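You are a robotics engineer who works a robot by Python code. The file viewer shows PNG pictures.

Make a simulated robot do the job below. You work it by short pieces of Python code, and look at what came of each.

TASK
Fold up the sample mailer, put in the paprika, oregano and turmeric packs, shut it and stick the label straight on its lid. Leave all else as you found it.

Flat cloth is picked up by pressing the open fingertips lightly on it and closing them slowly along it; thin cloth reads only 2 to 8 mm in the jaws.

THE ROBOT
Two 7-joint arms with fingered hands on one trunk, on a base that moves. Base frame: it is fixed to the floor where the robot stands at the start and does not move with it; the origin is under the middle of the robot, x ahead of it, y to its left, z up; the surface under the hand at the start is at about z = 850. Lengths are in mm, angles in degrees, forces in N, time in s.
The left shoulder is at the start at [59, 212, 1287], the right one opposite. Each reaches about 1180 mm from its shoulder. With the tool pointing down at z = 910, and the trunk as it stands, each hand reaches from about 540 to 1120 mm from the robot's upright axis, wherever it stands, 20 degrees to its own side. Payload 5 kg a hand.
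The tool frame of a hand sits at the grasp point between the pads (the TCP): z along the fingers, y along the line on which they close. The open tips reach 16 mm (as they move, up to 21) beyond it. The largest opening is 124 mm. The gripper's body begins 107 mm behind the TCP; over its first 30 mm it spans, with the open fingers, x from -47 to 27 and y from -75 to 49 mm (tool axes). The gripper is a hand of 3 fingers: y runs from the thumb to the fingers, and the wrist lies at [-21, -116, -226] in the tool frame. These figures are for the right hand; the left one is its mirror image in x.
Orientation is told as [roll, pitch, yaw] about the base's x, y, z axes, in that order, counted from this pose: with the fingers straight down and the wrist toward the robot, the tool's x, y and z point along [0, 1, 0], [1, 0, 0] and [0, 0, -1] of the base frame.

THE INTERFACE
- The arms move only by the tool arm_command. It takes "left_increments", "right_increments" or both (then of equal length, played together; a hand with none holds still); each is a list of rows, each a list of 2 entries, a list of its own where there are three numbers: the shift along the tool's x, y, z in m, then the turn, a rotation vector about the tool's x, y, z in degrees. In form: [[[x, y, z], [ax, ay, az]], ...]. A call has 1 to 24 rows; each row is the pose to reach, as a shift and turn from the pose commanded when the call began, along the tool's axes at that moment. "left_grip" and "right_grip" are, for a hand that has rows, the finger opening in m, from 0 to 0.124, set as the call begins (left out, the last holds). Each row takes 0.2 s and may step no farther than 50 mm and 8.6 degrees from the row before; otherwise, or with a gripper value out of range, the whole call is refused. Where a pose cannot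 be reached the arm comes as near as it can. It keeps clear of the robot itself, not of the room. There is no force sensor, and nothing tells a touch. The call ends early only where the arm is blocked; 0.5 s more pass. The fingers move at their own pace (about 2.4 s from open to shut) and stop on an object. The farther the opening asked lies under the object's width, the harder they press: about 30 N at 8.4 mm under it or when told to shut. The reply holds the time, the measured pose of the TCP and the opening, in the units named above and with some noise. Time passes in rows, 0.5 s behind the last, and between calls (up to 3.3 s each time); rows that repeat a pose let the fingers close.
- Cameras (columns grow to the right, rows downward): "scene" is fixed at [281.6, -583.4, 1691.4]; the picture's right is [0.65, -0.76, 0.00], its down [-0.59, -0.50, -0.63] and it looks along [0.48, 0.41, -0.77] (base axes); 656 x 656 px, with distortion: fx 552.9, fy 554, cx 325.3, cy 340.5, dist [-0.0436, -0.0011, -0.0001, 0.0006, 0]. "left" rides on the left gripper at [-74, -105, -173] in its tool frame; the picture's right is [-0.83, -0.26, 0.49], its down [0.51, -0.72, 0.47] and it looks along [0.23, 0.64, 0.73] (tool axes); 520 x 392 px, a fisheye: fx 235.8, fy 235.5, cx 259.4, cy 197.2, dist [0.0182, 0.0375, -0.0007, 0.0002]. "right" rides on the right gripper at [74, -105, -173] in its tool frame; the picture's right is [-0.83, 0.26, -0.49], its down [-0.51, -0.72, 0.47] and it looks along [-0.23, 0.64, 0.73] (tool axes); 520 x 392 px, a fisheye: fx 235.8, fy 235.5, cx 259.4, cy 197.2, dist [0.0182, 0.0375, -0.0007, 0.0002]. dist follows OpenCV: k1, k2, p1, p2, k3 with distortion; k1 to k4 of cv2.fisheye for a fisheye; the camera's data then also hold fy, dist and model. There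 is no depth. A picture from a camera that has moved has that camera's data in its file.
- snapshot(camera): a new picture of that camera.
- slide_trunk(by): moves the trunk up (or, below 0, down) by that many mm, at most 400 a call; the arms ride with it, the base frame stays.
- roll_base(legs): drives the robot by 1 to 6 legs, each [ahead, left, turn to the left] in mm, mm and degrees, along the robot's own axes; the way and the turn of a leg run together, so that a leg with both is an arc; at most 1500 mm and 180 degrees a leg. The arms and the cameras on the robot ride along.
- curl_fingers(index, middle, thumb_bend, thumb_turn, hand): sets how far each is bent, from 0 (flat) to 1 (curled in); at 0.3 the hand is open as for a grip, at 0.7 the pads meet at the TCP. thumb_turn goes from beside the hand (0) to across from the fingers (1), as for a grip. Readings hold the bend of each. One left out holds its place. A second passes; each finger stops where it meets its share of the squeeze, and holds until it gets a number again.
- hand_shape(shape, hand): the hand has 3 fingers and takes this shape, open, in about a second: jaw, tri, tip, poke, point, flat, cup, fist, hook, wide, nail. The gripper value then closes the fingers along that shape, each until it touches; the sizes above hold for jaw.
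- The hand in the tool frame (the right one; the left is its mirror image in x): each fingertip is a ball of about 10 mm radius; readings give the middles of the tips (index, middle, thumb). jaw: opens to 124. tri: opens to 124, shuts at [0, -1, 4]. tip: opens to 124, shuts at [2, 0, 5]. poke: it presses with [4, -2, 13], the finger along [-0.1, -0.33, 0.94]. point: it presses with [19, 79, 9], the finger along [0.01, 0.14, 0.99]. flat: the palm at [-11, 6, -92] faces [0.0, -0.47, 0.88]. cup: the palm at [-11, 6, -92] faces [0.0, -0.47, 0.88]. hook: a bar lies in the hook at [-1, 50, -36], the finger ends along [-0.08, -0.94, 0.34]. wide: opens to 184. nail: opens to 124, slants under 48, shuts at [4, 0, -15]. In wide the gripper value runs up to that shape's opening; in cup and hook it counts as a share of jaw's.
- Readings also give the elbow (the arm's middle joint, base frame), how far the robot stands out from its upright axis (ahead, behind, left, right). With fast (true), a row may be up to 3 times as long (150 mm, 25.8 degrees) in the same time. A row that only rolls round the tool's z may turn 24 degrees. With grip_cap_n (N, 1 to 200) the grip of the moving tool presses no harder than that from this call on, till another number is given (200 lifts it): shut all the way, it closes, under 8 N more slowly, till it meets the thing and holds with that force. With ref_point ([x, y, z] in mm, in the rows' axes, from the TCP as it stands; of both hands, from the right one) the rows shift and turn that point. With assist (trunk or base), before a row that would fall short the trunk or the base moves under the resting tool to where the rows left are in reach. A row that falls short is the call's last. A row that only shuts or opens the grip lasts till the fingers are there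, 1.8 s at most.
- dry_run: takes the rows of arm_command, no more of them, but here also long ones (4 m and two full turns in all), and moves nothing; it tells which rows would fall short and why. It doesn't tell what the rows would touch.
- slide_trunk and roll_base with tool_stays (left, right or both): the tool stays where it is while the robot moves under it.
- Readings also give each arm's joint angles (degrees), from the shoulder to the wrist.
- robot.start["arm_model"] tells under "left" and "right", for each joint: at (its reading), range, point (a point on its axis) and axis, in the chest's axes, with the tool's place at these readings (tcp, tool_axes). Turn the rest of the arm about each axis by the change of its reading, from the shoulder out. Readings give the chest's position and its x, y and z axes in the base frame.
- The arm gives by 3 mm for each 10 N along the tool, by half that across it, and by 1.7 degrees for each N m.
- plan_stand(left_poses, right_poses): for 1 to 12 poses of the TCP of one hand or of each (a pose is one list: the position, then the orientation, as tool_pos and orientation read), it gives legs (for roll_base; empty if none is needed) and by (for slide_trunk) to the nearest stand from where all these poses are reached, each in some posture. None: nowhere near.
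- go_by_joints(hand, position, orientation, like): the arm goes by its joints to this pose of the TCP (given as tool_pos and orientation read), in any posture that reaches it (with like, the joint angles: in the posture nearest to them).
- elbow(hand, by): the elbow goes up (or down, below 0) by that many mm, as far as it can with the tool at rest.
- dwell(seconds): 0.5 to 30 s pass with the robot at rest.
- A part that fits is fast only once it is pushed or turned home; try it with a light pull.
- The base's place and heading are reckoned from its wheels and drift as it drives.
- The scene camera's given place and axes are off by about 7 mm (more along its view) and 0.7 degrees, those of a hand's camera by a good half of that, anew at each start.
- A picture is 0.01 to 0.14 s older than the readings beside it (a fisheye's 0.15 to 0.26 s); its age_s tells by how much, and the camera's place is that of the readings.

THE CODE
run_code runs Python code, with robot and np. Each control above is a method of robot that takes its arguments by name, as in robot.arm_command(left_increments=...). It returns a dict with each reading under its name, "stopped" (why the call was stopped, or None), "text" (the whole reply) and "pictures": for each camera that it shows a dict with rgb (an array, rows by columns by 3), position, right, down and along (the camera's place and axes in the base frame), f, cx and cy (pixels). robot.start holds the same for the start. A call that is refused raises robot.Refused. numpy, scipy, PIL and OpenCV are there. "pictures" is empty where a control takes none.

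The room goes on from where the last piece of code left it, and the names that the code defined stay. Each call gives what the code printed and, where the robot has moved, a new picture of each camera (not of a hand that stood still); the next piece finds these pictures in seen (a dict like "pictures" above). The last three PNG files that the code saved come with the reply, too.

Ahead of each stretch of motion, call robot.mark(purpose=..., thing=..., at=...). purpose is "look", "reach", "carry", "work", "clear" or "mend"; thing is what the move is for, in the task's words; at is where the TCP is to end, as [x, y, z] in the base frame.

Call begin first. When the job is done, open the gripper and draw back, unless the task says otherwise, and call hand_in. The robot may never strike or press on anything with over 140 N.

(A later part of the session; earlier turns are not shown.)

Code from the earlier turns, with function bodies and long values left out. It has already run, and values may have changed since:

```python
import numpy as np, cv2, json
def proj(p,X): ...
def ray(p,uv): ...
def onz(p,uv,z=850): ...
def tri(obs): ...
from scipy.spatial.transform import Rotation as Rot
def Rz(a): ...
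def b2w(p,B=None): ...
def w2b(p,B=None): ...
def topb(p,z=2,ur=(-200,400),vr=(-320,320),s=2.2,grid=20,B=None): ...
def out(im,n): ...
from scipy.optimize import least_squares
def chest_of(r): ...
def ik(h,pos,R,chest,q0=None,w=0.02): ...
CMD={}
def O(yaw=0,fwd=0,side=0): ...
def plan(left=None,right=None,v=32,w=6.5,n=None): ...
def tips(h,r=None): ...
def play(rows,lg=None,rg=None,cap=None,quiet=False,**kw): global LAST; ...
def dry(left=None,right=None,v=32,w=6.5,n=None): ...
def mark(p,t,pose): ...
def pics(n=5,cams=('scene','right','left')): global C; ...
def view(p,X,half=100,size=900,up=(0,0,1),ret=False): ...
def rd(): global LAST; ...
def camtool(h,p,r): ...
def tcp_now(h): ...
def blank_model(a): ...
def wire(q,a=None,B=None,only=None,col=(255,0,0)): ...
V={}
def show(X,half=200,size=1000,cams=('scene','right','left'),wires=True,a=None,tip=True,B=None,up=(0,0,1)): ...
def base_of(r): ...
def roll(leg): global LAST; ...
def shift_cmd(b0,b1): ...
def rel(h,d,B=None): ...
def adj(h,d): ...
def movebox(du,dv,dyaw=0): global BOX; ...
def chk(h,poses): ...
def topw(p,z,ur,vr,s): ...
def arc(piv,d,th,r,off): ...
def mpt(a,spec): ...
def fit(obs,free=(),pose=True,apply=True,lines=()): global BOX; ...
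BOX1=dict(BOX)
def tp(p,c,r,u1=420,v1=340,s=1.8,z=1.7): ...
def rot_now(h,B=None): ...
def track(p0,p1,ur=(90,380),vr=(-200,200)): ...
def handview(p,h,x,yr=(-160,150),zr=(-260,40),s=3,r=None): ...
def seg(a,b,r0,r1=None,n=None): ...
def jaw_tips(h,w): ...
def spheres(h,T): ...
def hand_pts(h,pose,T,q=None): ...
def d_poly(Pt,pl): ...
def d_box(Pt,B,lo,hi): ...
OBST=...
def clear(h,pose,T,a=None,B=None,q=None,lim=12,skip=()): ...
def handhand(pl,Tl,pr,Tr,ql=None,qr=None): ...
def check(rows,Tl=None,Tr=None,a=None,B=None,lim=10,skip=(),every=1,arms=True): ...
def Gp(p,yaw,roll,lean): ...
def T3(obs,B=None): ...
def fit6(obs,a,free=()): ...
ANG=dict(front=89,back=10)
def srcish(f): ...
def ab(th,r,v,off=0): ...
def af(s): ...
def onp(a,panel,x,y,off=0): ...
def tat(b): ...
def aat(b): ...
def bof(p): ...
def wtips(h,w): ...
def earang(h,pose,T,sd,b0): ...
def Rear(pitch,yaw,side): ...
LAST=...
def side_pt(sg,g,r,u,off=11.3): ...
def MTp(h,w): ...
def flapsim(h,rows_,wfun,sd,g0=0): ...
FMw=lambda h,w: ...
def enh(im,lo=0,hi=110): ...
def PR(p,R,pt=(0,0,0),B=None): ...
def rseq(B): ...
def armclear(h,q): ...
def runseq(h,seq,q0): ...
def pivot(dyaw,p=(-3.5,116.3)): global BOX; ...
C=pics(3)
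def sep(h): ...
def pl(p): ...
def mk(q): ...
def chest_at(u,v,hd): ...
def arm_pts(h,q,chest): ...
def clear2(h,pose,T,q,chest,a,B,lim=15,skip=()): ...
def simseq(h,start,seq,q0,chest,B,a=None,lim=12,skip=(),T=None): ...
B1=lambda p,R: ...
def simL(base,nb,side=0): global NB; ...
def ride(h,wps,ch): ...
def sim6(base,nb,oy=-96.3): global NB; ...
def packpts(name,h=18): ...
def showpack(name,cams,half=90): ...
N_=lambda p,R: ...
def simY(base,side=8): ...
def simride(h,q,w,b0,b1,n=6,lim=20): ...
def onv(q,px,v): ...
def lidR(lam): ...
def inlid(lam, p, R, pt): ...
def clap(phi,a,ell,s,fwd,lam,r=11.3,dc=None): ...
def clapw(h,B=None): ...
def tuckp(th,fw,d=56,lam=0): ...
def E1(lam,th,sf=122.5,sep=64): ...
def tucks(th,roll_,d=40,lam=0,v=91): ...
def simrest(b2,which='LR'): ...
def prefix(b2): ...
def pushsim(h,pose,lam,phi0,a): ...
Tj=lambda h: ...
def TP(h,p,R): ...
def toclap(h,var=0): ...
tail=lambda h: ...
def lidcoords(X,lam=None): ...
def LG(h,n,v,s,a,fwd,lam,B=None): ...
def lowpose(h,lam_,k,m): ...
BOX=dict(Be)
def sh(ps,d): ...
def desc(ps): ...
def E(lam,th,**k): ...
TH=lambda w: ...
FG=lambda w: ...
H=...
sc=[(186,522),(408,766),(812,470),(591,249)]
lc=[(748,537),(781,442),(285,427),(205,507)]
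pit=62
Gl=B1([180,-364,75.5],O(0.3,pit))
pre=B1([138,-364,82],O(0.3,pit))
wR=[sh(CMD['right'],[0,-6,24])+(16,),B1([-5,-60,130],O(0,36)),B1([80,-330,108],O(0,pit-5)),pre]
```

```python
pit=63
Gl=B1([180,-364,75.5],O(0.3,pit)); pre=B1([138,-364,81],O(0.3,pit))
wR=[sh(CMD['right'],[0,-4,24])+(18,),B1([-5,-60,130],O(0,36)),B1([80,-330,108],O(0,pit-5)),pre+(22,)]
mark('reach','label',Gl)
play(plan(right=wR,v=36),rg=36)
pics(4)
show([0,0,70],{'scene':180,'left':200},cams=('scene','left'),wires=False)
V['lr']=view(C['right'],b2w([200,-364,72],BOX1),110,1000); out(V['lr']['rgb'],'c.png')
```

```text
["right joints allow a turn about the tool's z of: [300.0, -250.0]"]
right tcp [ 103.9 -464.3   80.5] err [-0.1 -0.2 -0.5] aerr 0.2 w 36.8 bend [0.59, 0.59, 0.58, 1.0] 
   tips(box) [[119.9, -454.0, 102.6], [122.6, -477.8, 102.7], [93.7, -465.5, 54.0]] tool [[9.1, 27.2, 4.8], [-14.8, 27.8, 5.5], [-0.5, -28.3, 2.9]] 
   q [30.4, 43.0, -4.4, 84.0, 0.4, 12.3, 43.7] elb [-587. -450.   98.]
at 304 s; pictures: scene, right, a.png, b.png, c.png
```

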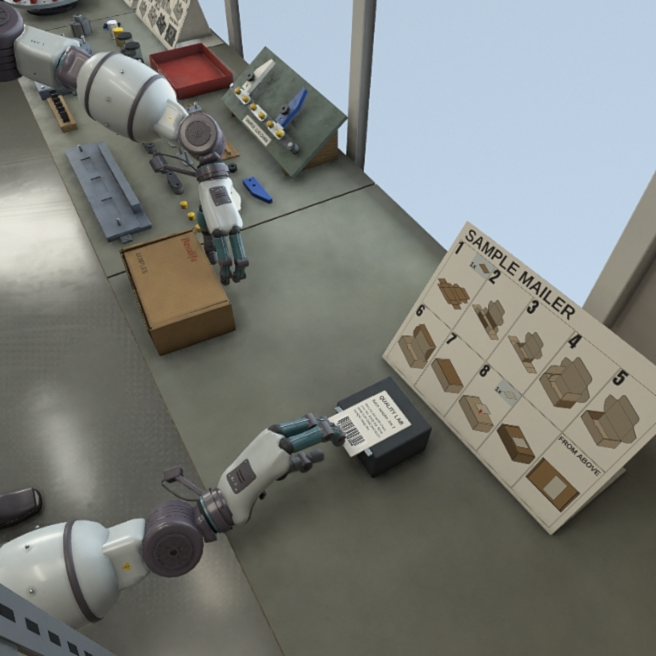

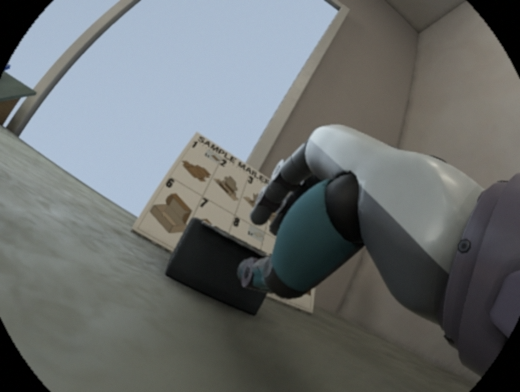

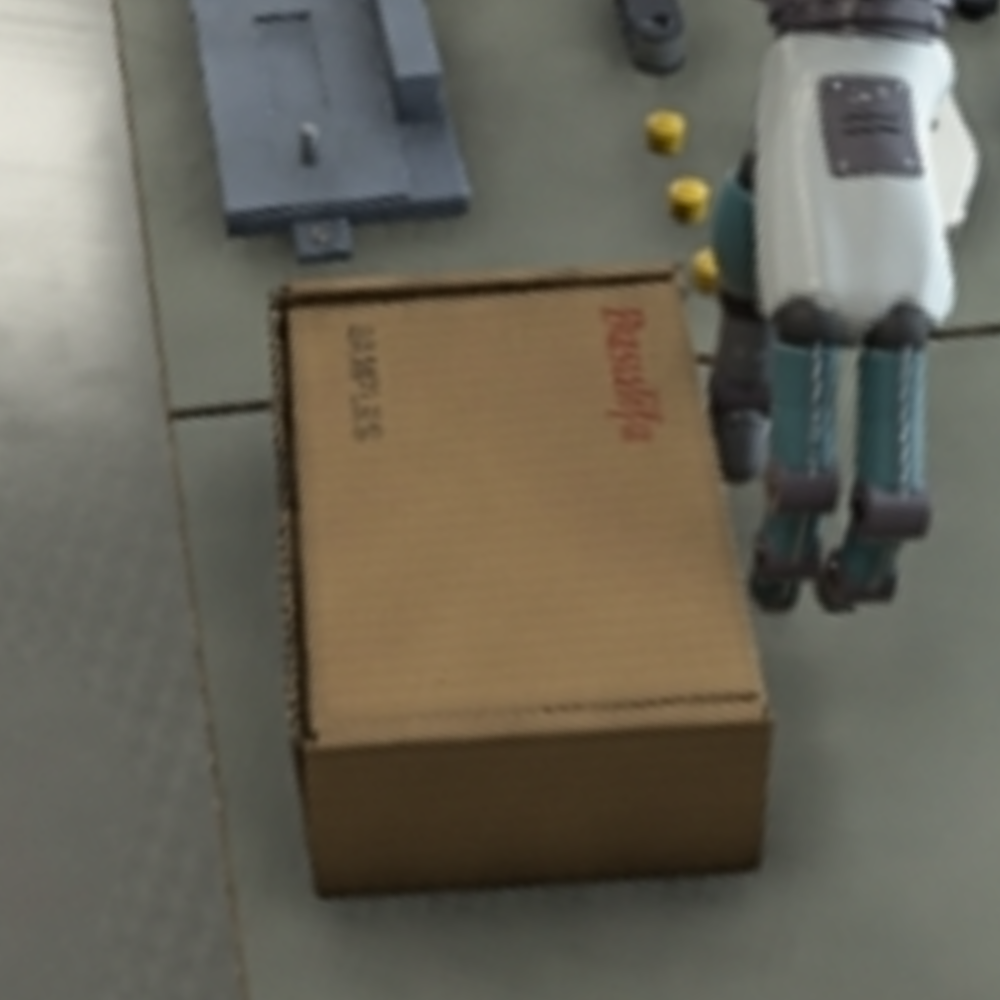

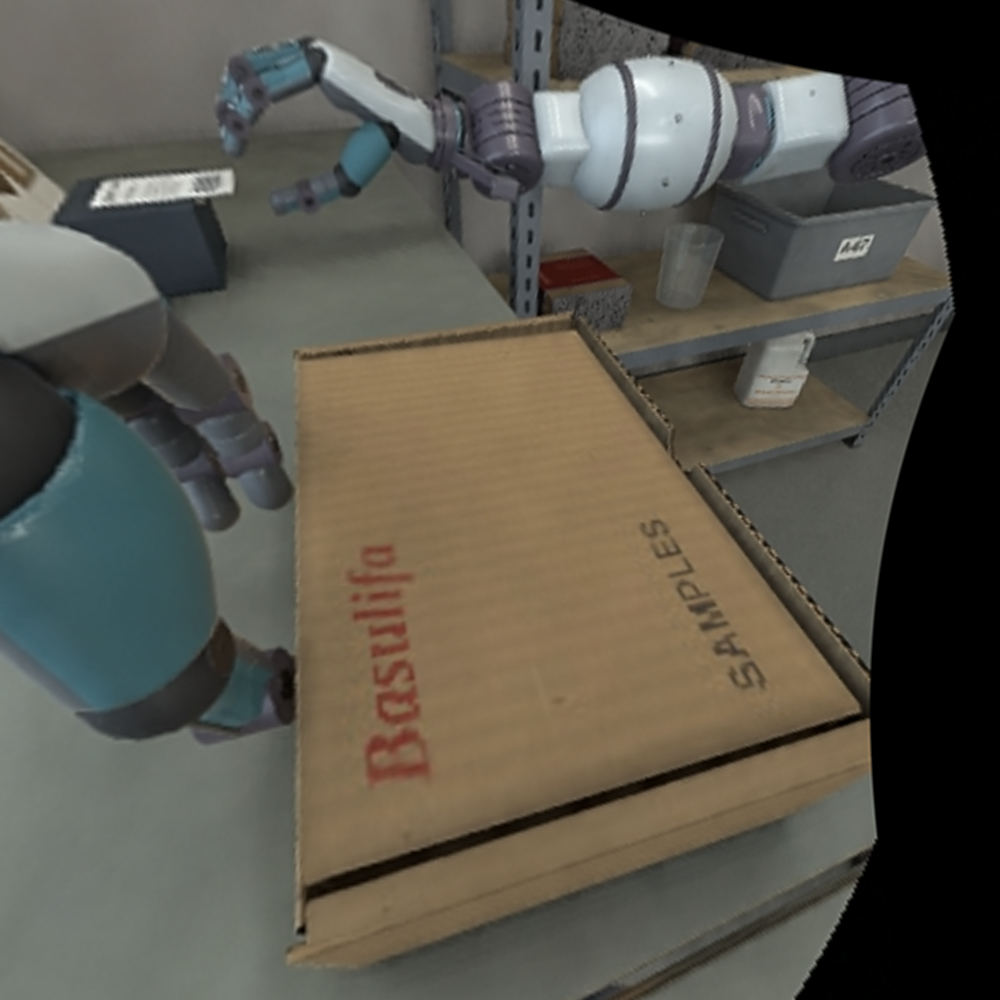

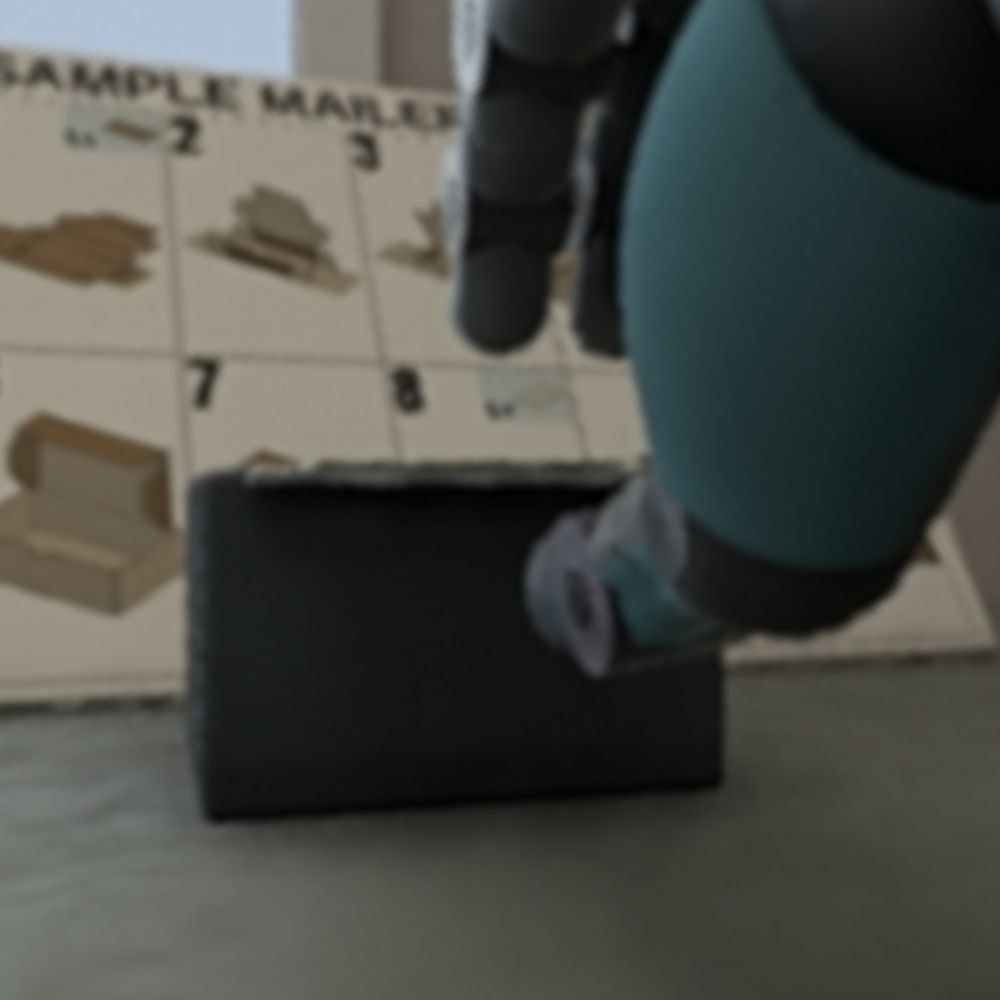

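```python
def onu(q,px,u,B=BOX1):
    o=w2b(q['position'],B); d=Rz(-B['yaw'])@ray(q,px); return (o+d*(u-o[0])/d[0]).round(1)
q=V['lr']
print('cam',w2b(q['position'],BOX1).round(1))
for px,u in (((310,466),167),((500,466),167),((620,468),167),((245,476),191),((207,818),200),((722,783),200),((197,478),200)): print(px,onu(q,px,u))
print('tips',w2b(tips('right'),BOX1).round(1),proj(q,tips('right')).round(0))
ims=[]
for k,n in (('scene','a'),('left','b')):
    vv=view(C[k],b2w([170,-364,80],BOX1),80,1000); V['l'+k]=vv; im=vv['rgb'].copy()
    for X in tips('right'):
        p=proj(vv,X); r_=np.linalg.norm(proj(vv,X+10*vv['right'])-p); cv2.circle(im,tuple(int(x) for x in p),int(r_),(0,255,0),1)
    cs=b2w(np.array([[167,-325.5,73.5],[167,-402.5,73.5],[282,-402,73.5],[282,-326,73.5]]),BOX1)
    cv2.polylines(im,[proj(vv,cs).astype(np.int32)],True,(255,0,0),1); out(im,n+'.png')
```

```text
cam [ -61.9 -292.6   69.2]
(310, 466) [ 167.  -318.7   77.7]
(500, 466) [ 167.  -355.1   78.1]
(620, 468) [ 167.  -379.7   77.9]
(245, 476) [ 191.  -308.5   76.5]
(207, 818) [ 200.  -301.5    6.2]
(722, 783) [ 200.  -417.2    6.7]
(197, 478) [ 200.  -299.3   76.3]
tips [[ 154.4 -355.1  102.6]
 [ 155.5 -379.   102.7]
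 [ 127.5 -364.7   54. ]] [[518. 330.]
 [638. 335.]
 [620. 605.]]
at 304 s; pictures: a.png, b.png
```

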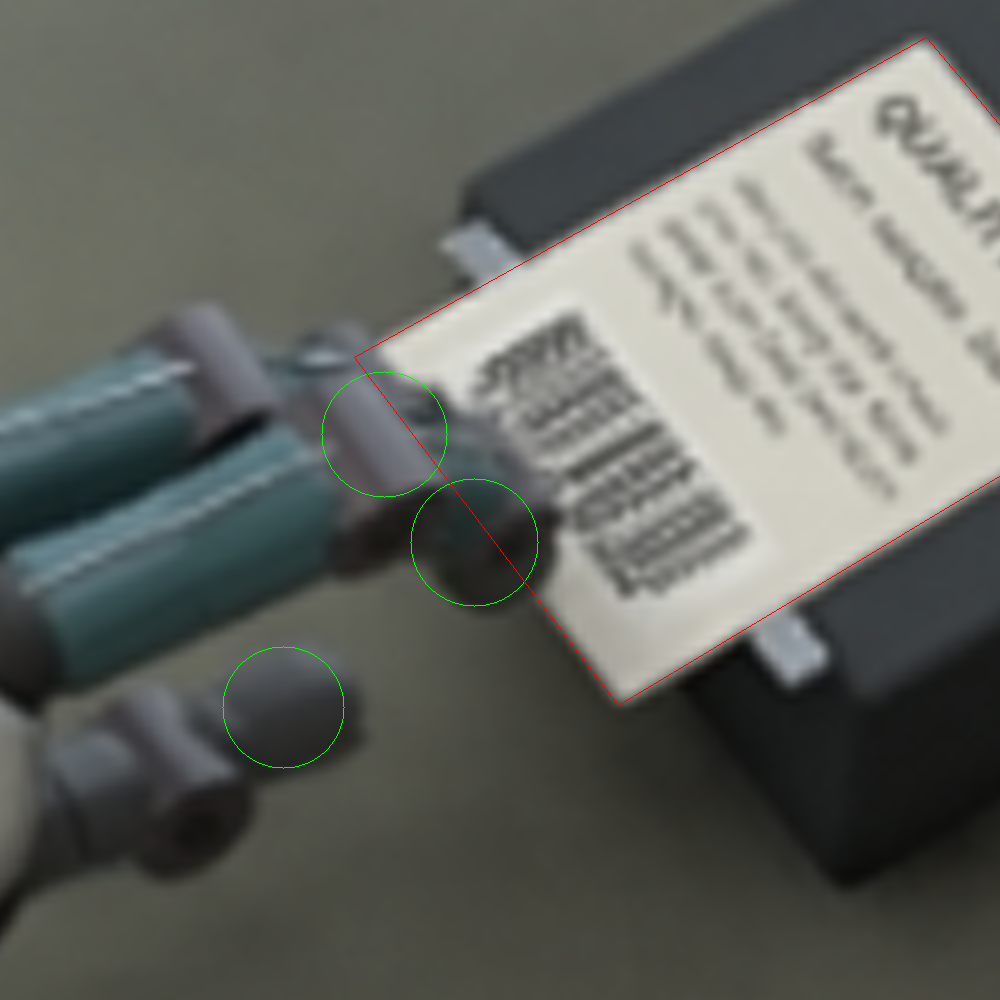

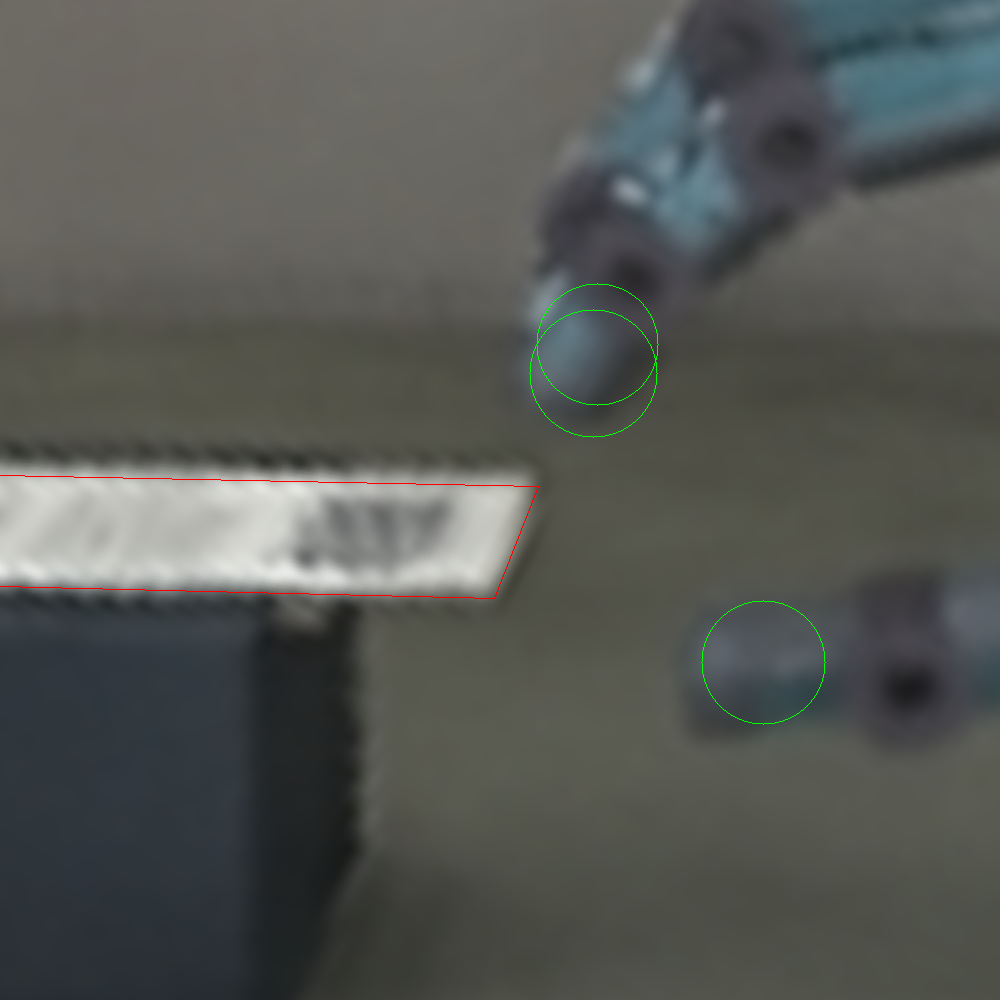

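```python
Gl=B1([178.5,-362,74.6],O(0.3,63))
mark('reach','label',Gl)
play(plan(right=[B1([158,-363,76.5],O(0.3,63)),Gl],v=12),rg=20,quiet=True)
play({'right':[Gl]},rg=0,cap=10)
pics(3)
for k,n in (('scene','a'),('left','b'),('right','c')):
    vv=view(C[k],b2w([210,-364,74],BOX1),100,1000); V['l'+k]=vv; out(vv['rgb'],n+'.png')
```

```text
["right joints allow a turn about the tool's z of: [300.0, -250.0]"]
["right joints allow a turn about the tool's z of: [300.0, -250.0]"]
right tcp [ 145.8 -460.1   76.5] err [ 1.4 -0.8  1.9] aerr 0.3 w 0.7 bend [0.69, 0.7, 0.69, 1.0] 
   tips(box) [[154.6, -449.3, 82.4], [156.1, -474.9, 84.0], [143.6, -460.3, 65.5]] tool [[10.1, 9.6, 6.0], [-15.5, 10.9, 4.8], [0.0, -10.8, 3.1]] 
   q [37.1, 41.3, -8.7, 77.7, -0.4, 13.6, 43.4] elb [-545. -439.  100.]
at 307 s; pictures: scene, right, a.png, b.png, c.png
```

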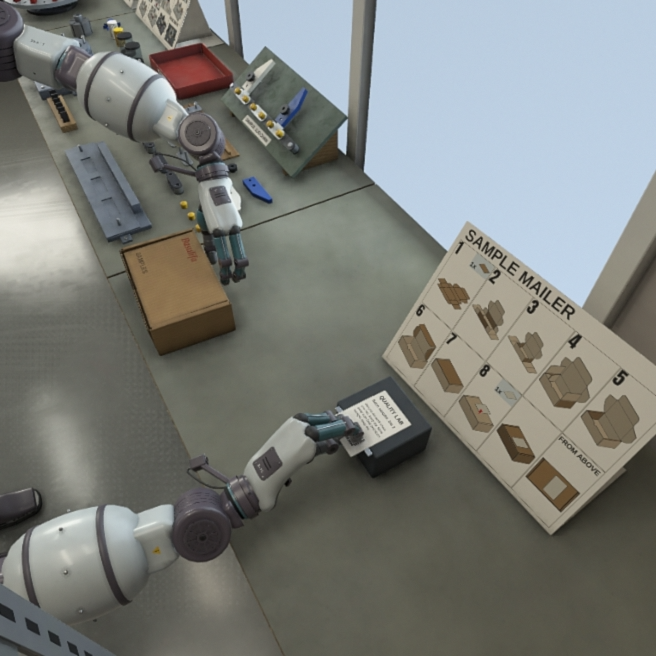

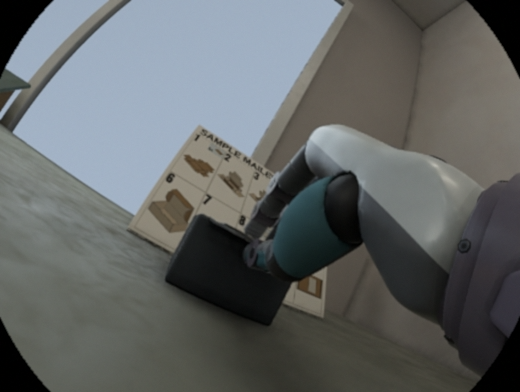

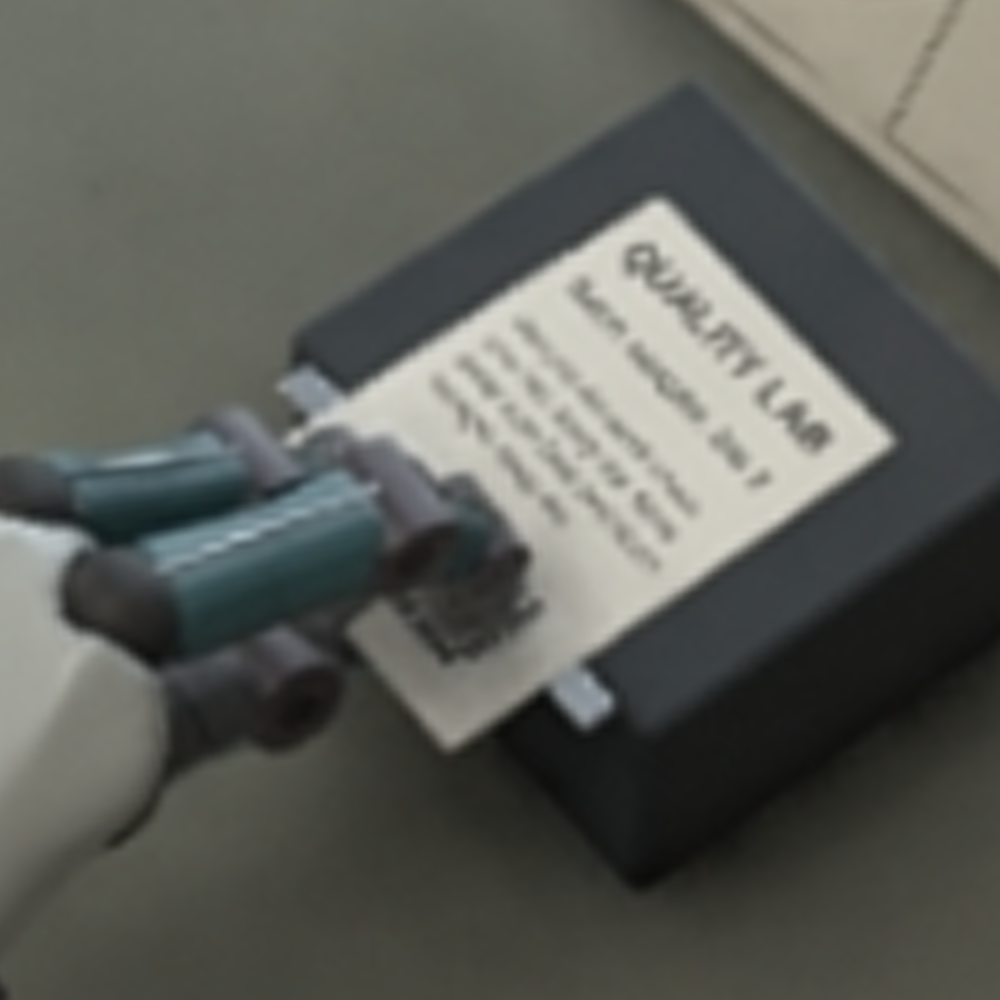

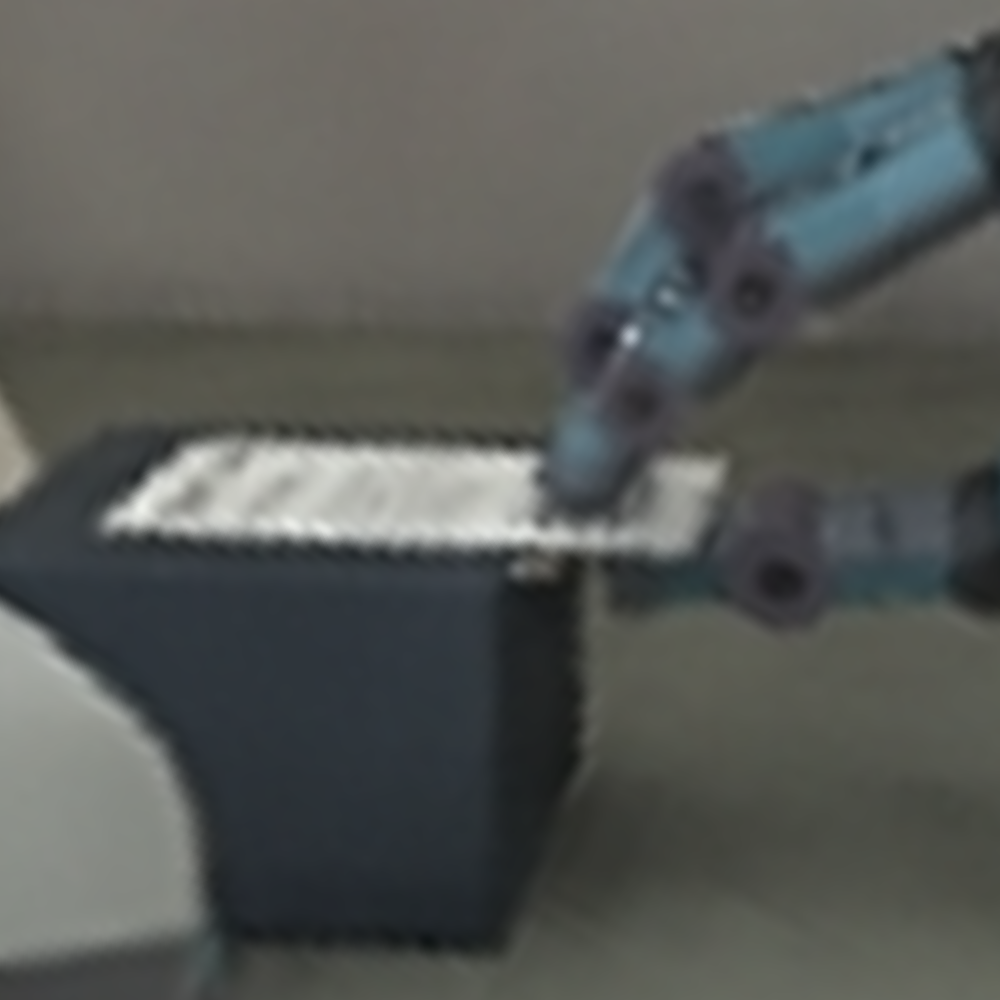

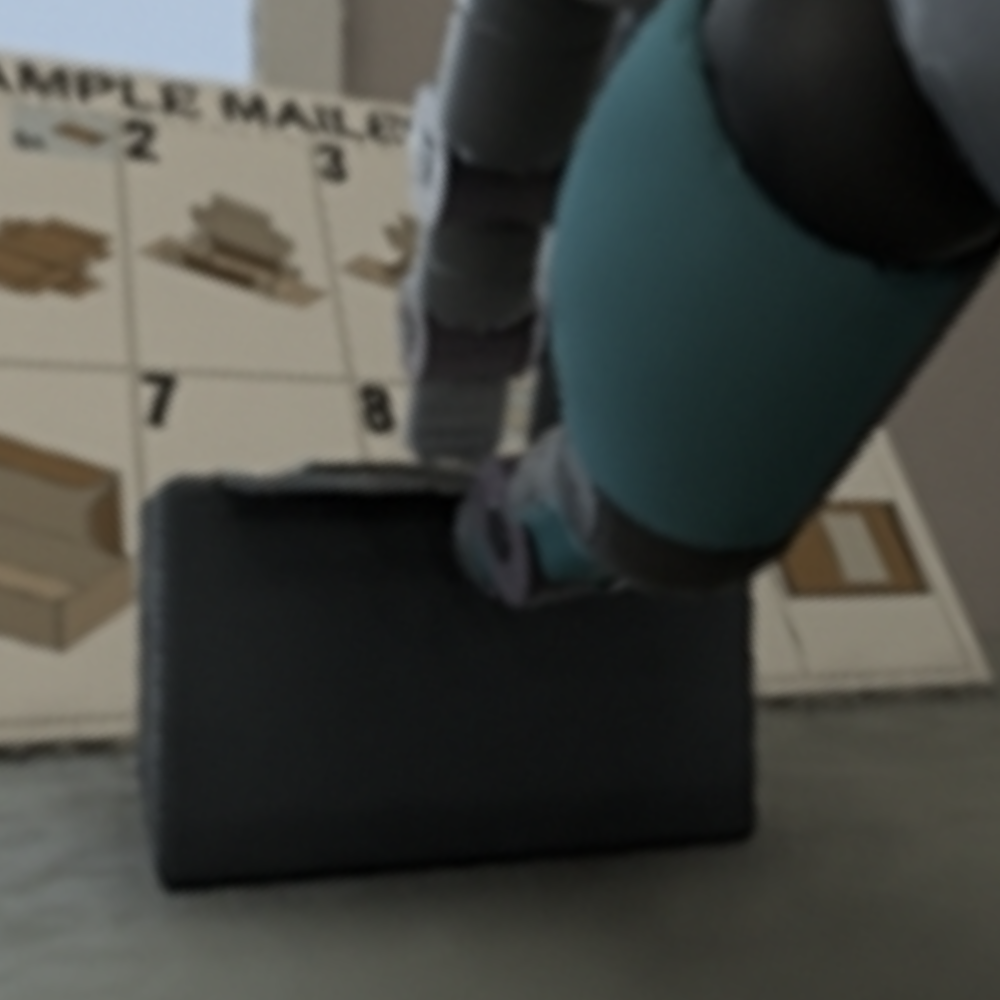

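```python
up1=B1([158,-358,128],O(0.3,64))
mark('carry','label',N_([-45,-23,135],O(0,66)))
play(plan(right=[B1([174,-362,90],O(0.3,63))+(7,),up1],v=14))
pics(3)
for k,n in (('scene','a'),('left','b'),('right','c')):
    vv=view(C[k],b2w([200,-360,100],BOX1),110,1000); V['l'+k]=vv; out(vv['rgb'],n+'.png')
```

```text
["right joints allow a turn about the tool's z of: [300.0, -250.0]"]
right tcp [ 122.7 -458.3  127.7] err [-0.9 -1.6 -0.3] aerr 0.2 w 0.1 bend [0.7, 0.7, 0.71, 1.0] 
   tips(box) [[129.6, -449.7, 132.0], [131.2, -473.5, 132.8], [121.2, -459.2, 118.2]] tool [[8.1, 7.1, 4.9], [-15.8, 7.8, 4.3], [-0.8, -9.2, 2.7]] 
   q [33.7, 44.3, -5.7, 86.0, 1.2, 8.8, 44.5] elb [-566. -456.  114.]
at 308 s; pictures: scene, right, a.png, b.png, c.png
```

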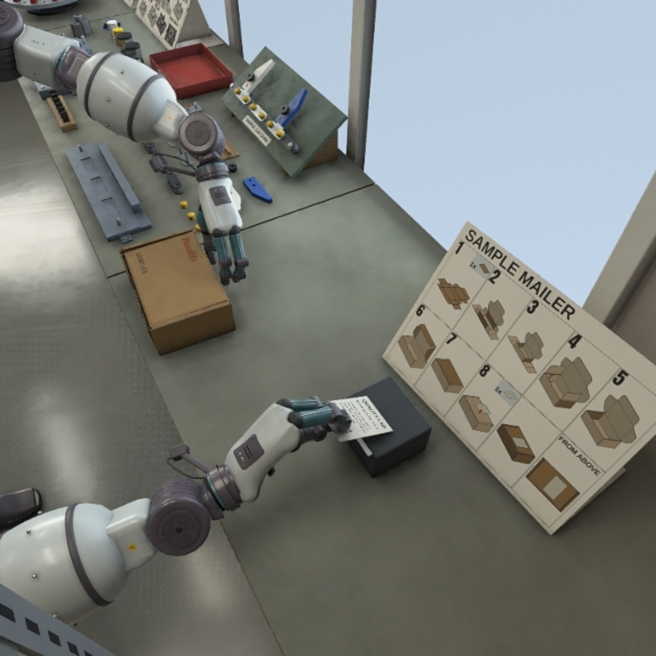

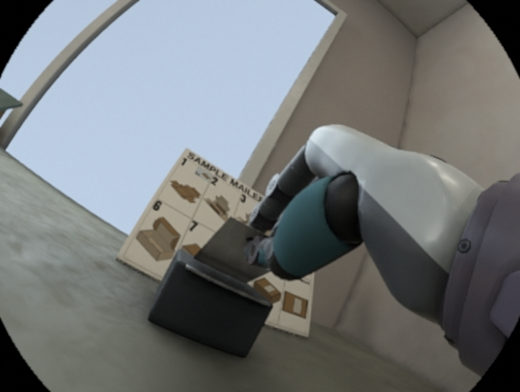

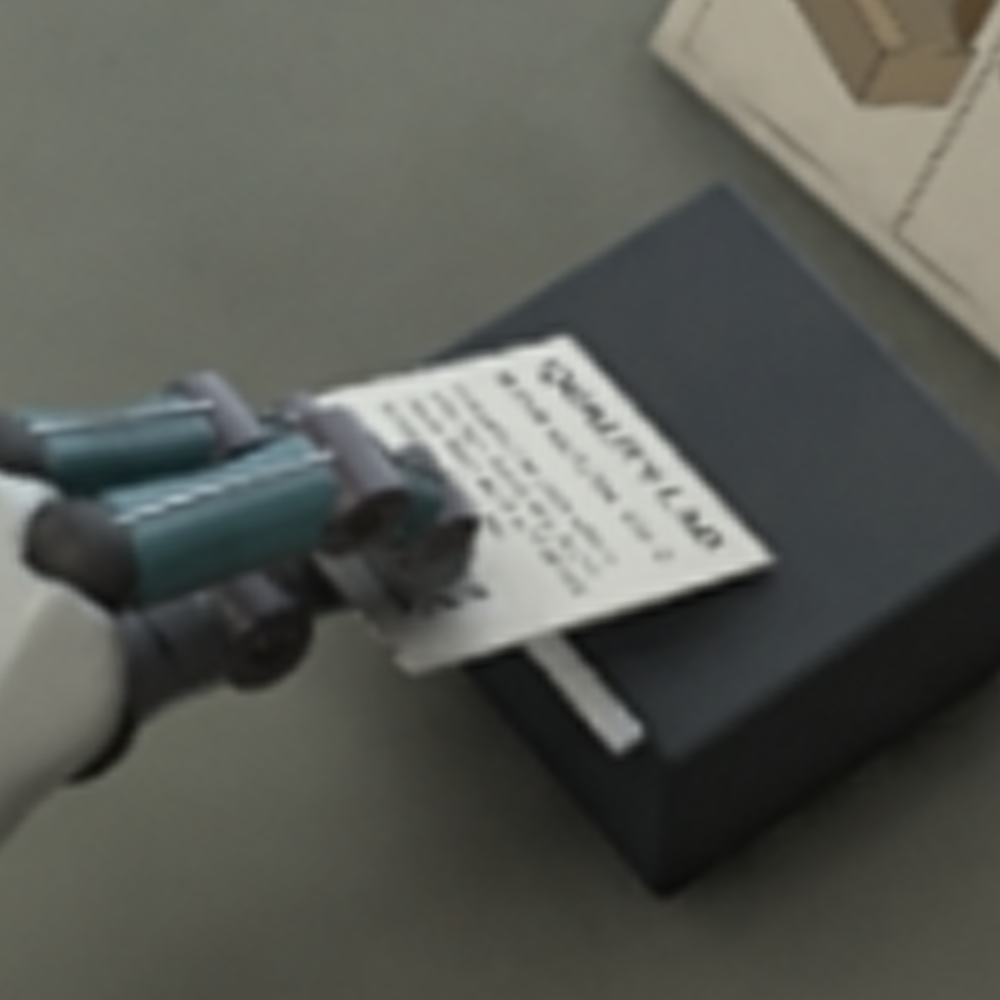

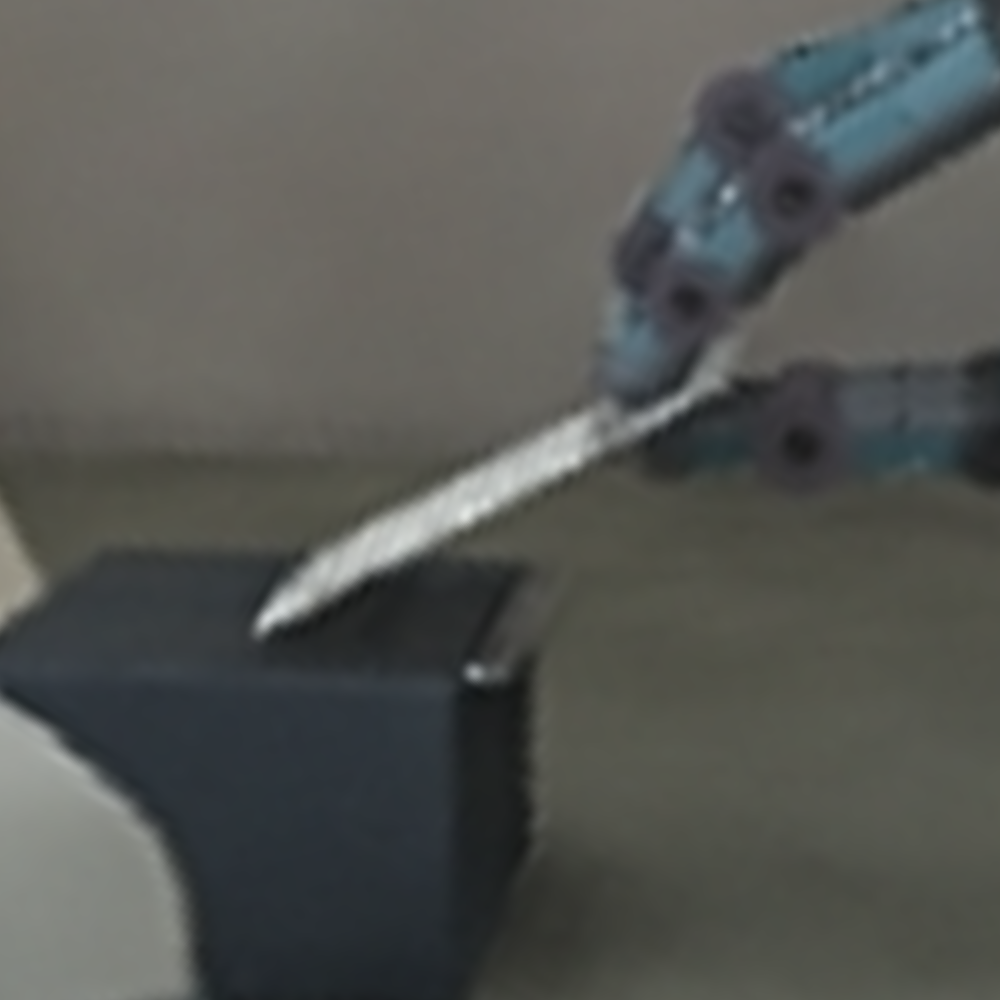

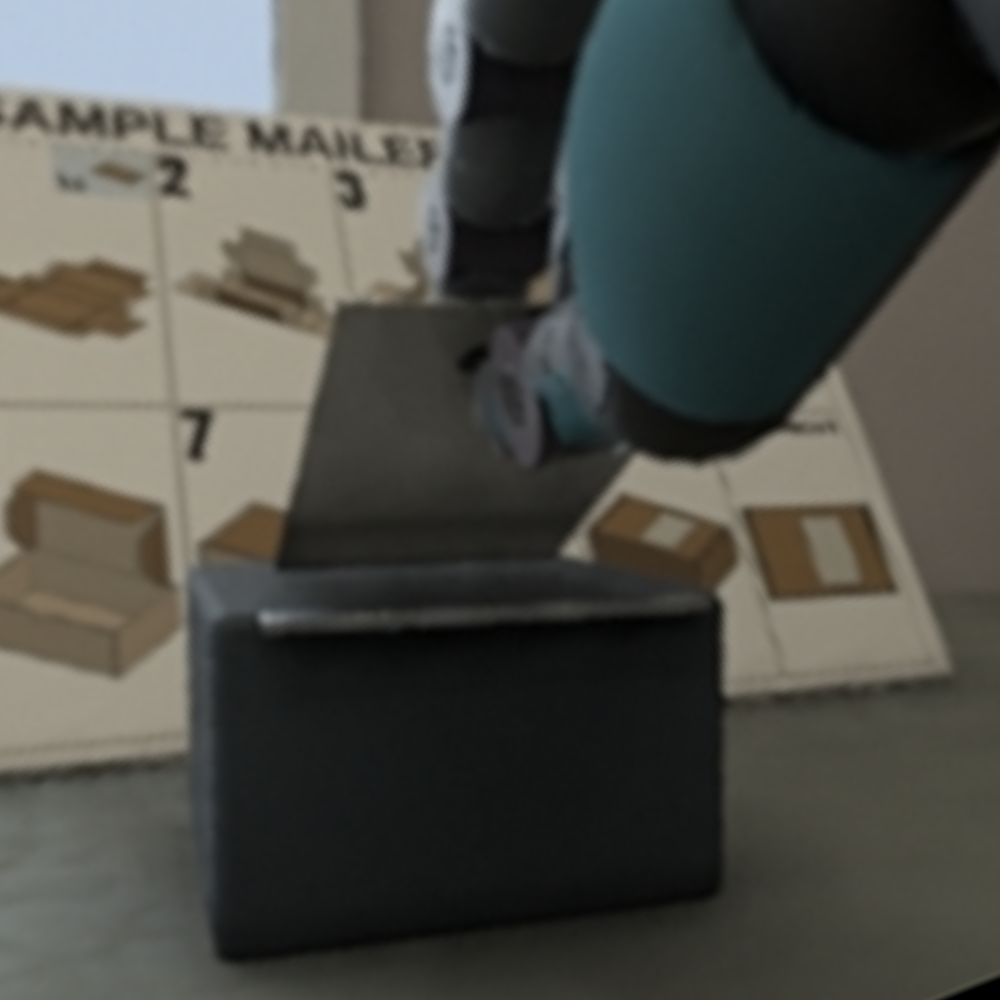

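```python
LW,LL=75.,114.
def lcorn(x,LL=LL,LW=LW):  # label corners in the right tool frame: nearL, nearR, farR, farL
    Rm=Rot.from_euler('xyz',x[3:6],degrees=True).as_matrix()
    return np.array([[LW/2,0,0],[-LW/2,0,0],[-LW/2,0,LL],[LW/2,0,LL]])@Rm.T+x[:3]
def fitlab(obs,pose,x0=(0,0,-9,0,0,0),size=False):
    def f(x):
        Cn=(lcorn(x,*x[6:]) if size else lcorn(x))@pose[1].T+pose[0]; r=[]
        for q,px,i,bias in obs:
            v=ray(q,px); d=Cn[i]+bias-q['position']; r+=list(d-v*(d@v))
        return np.array(r)
    s=least_squares(f,np.r_[x0,[LL,LW] if size else []]); print(s.x.round(1),np.linalg.norm(s.fun.reshape(-1,3),axis=1).round(1)); return s.x
bs=Rz(BOX1['yaw'])@np.array([2,-1.5,0.]); br=Rz(BOX1['yaw'])@np.array([0,4,5.5]); bl=Rz(BOX1['yaw'])@np.array([1.5,0,1.5])
obs=[(V['lscene'],(566,335),3,bs),(V['lscene'],(777,561),2,bs),(V['lscene'],(408,676),1,bs),(V['lleft'],(255,638),3,bl),(V['lright'],(339,304),0,br),(V['lright'],(277,568),3,br),(V['lright'],(556,556),2,br)]
XL=fitlab(obs,CMD['right']); fitlab(obs,CMD['right'],size=True)
print(w2b(lcorn(XL)@CMD['right'][1].T+CMD['right'][0],BOX1).round(1))
Hr=N_([-40,-23,134],O(0,70)); print(w2b(lcorn(XL)@Hr[1].T+Hr[0]).round(1))
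Hl=N_([52,-23,128],O(-80,0,0))
wR=[B1([140,-320,152],O(0,65)),B1([55,-60,152],O(-3,69)),Hr+(20,)]
wL=[sh(CMD['left'],[6,0,30])+(16,),N_([88,-10,122],O(-83,4,-4)),Hl]
simseq('right',CMD['right'],[('carry',wR,0),('lay',N_([-42,-23,108],O(0,70)),0),('open',N_([-42,-23,108],O(0,70)),10),('out',N_([-80,-23,109],O(0,68)),10)],LAST['right_joint angles'],chest_of(LAST),BOX,skip=('base','oregano','label','bar','dispenser'),lim=15)
simseq('left',CMD['left'],[('up',wL,40),('pin',N_([50,-23,95],O(-80,0,0)),26)],LAST['left_joint angles'],chest_of(LAST),BOX,skip=('base','oregano'),lim=15)
print(handhand(Hl,jaw_tips('left',26),Hr,jaw_tips('right',0)))
dry(left=wL,right=wR)
```

```text
[ -0.4  -3.7 -11.8   2.1   0.1  -1.2] [0.6 1.8 0.5 1.2 1.  0.7 1. ]
[-4.000e-01 -3.600e+00 -1.130e+01  2.100e+00  1.000e-01 -1.200e+00
  1.133e+02  7.580e+01] [0.3 1.5 0.1 1.1 0.5 0.8 1.4]
[[ 145.2 -321.   129.2]
 [ 146.4 -395.9  130.5]
 [ 247.  -395.3   76.8]
 [ 245.8 -320.3   75.5]]
[[-52.6  14.1 133.9]
 [-52.  -60.9 135.2]
 [ 53.6 -60.8  92.4]
 [ 53.   14.2  91. ]]
carry ik 0 [10, -6, -10, 123, -29, -5, 21] elb [-651, 90, -31] []
lay ik 0 [9, -7, -8, 121, -30, -1, 20] elb [-660, 102, -28] [((4, np.float64(1.0)), 'thumb', 'lid'), ((6, np.float64(1.0)), 'thumb', 'front'), ((6, np.float64(1.0)), 'thumb', 'tuck'), ((8, np.float64(1.0)), 'thumb_tip', 'lid')]
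open ik 0 [9, -7, -8, 121, -30, -1, 20] elb [-660, 102, -28] [((1, np.float64(0.5)), 'thumb', 'lid'), ((2, np.float64(0.5)), 'thumb', 'front'), ((3, np.float64(0.5)), 'thumb', 'tuck'), ((4, np.float64(0.5)), 'thumb_tip', 'lid')]
out ik 0 [4, -6, -10, 126, -29, -4, 20] elb [-698, 97, -22] [((2, np.float64(0.5)), 'thumb', 'front'), ((4, np.float64(0.5)), 'thumb', 'lid'), ((4, np.float64(0.5)), 'thumb', 'tuck'), ((4, np.float64(0.5)), 'thumb_tip', 'lid'), ((4, np.float64(1.0)), 'thumb_tip', 'front'), ((7, np.float64(0.5)), 'thumb_tip', 'tuck')]
up ik 0 [126, 22, -123, 86, -50, 31, 143] elb [-83, 543, 536] [((7, np.float64(0.17)), 'index_tip', 'back'), ((8, np.float64(0.17)), 'index', 'back'), ((8, np.float64(0.17)), 'index', 'lid'), ((9, np.float64(0.17)), 'index_tip', 'lid'), ((9, np.float64(0.17)), 'thumb_tip', 'back'), ((10, np.float64(0.17)), 'thumb', 'back')]
pin ik 0 [124, 21, -124, 86, -51, 29, 143] elb [-78, 539, 518] [((0, np.float64(1.0)), 'index_tip', 'lid'), ((0, np.float64(1.0)), 'middle_tip', 'lid'), ((1, np.float64(1.0)), 'thumb_tip', 'lid'), ((2, np.float64(1.0)), 'middle_tip', 'back'), ((7, np.float64(1.0)), 'index', 'lid'), ((7, np.float64(1.0)), 'middle', 'lid')]
(60, 'thumb', 'index_tip')
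18 rows: every row is in reach
left fingertips at the last pose, as now bent (base frame): [[707.0, 69.0, 974.0], [731.0, 63.0, 973.0], [736.0, 149.0, 974.0]]
right fingertips at the last pose, as now bent (base frame): [[652.0, 148.0, 990.0], [642.0, 126.0, 991.0], [642.0, 144.0, 975.0]]
at 308 s; pictures: scene
```

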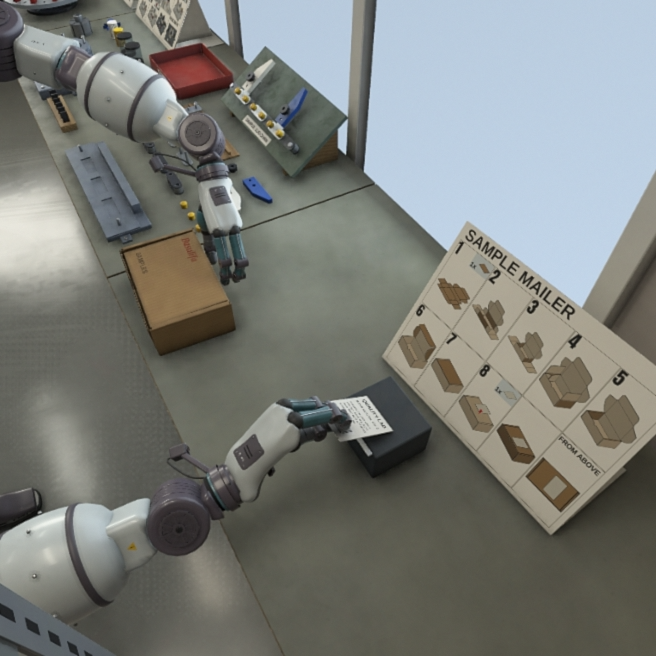

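```python
Hl=N_([60,-22,146],O(-80,0,0))
wR=[B1([140,-320,152],O(0,65)),B1([42,-60,150],O(-3,69)),Hr+(18,)]
wL=[sh(CMD['left'],[6,0,30])+(16,),N_([90,-10,128],O(-83,4,-4)),Hl]
rows=plan(left=wL,right=wR,v=32)
dm=[]
for pl,pr in zip(rows['left'],rows['right']):
    Cn=lcorn(XL)@pr[1].T+pr[0]; D=hand_pts('left',pl,jaw_tips('left',40))
    dm.append((round(min((d_poly(v[:,:3],Cn)-v[:,3]).min() for v in D.values())),round(w2b(Cn)[:,2].min())))
print(dm)
mark('carry','label',Hr)
play(rows,lg=26)
pics(3); show([0,-10,85],{'scene':150,'right':120,'left':150},wires=False)
```

```text
[(346, 92), (325, 101), (299, 102), (271, 102), (239, 103), (206, 103), (172, 104), (140, 104), (110, 105), (84, 105), (62, 105), (46, 104), (36, 103), (28, 101), (29, 99), (31, 97), (33, 95), (35, 93), (35, 91)]
["left joints allow a turn about the tool's z of: [330.0, -20.0]", "right joints allow a turn about the tool's z of: [20.0, -280.0]"]
left tcp [ 60.3 -21.8 146.2] err [0.3 0.2 0.2] aerr 0.2 w 26.2 bend [0.62, 0.62, 0.62, 1.0] 
   tips(box) [[55.4, -45.9, 141.0], [80.4, -41.6, 141.2], [55.1, 1.8, 141.4]] tool [[-9.0, 22.9, 5.2], [16.3, 23.1, 4.9], [-1.0, -24.1, 4.8]] 
   q [126.8, 22.0, -121.7, 85.4, -49.6, 33.2, 143.3] elb [-180.  427.  541.]
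right tcp [-39.5 -23.5 134.5] err [ 0.5 -0.5  0.5] aerr 0.3 w 0.1 bend [0.7, 0.7, 0.71, 1.0] 
   tips(box) [[-32.5, -15.4, 139.5], [-32.8, -39.3, 140.3], [-40.2, -24.3, 124.9]] tool [[8.1, 7.1, 4.9], [-15.8, 7.8, 4.3], [-0.8, -9.2, 2.7]] 
   q [15.0, 11.8, -21.1, 123.0, -71.5, -21.9, 73.0] elb [-682. -203.  -28.]
at 314 s; pictures: scene, right, left, a.png, b.png, c.png
```

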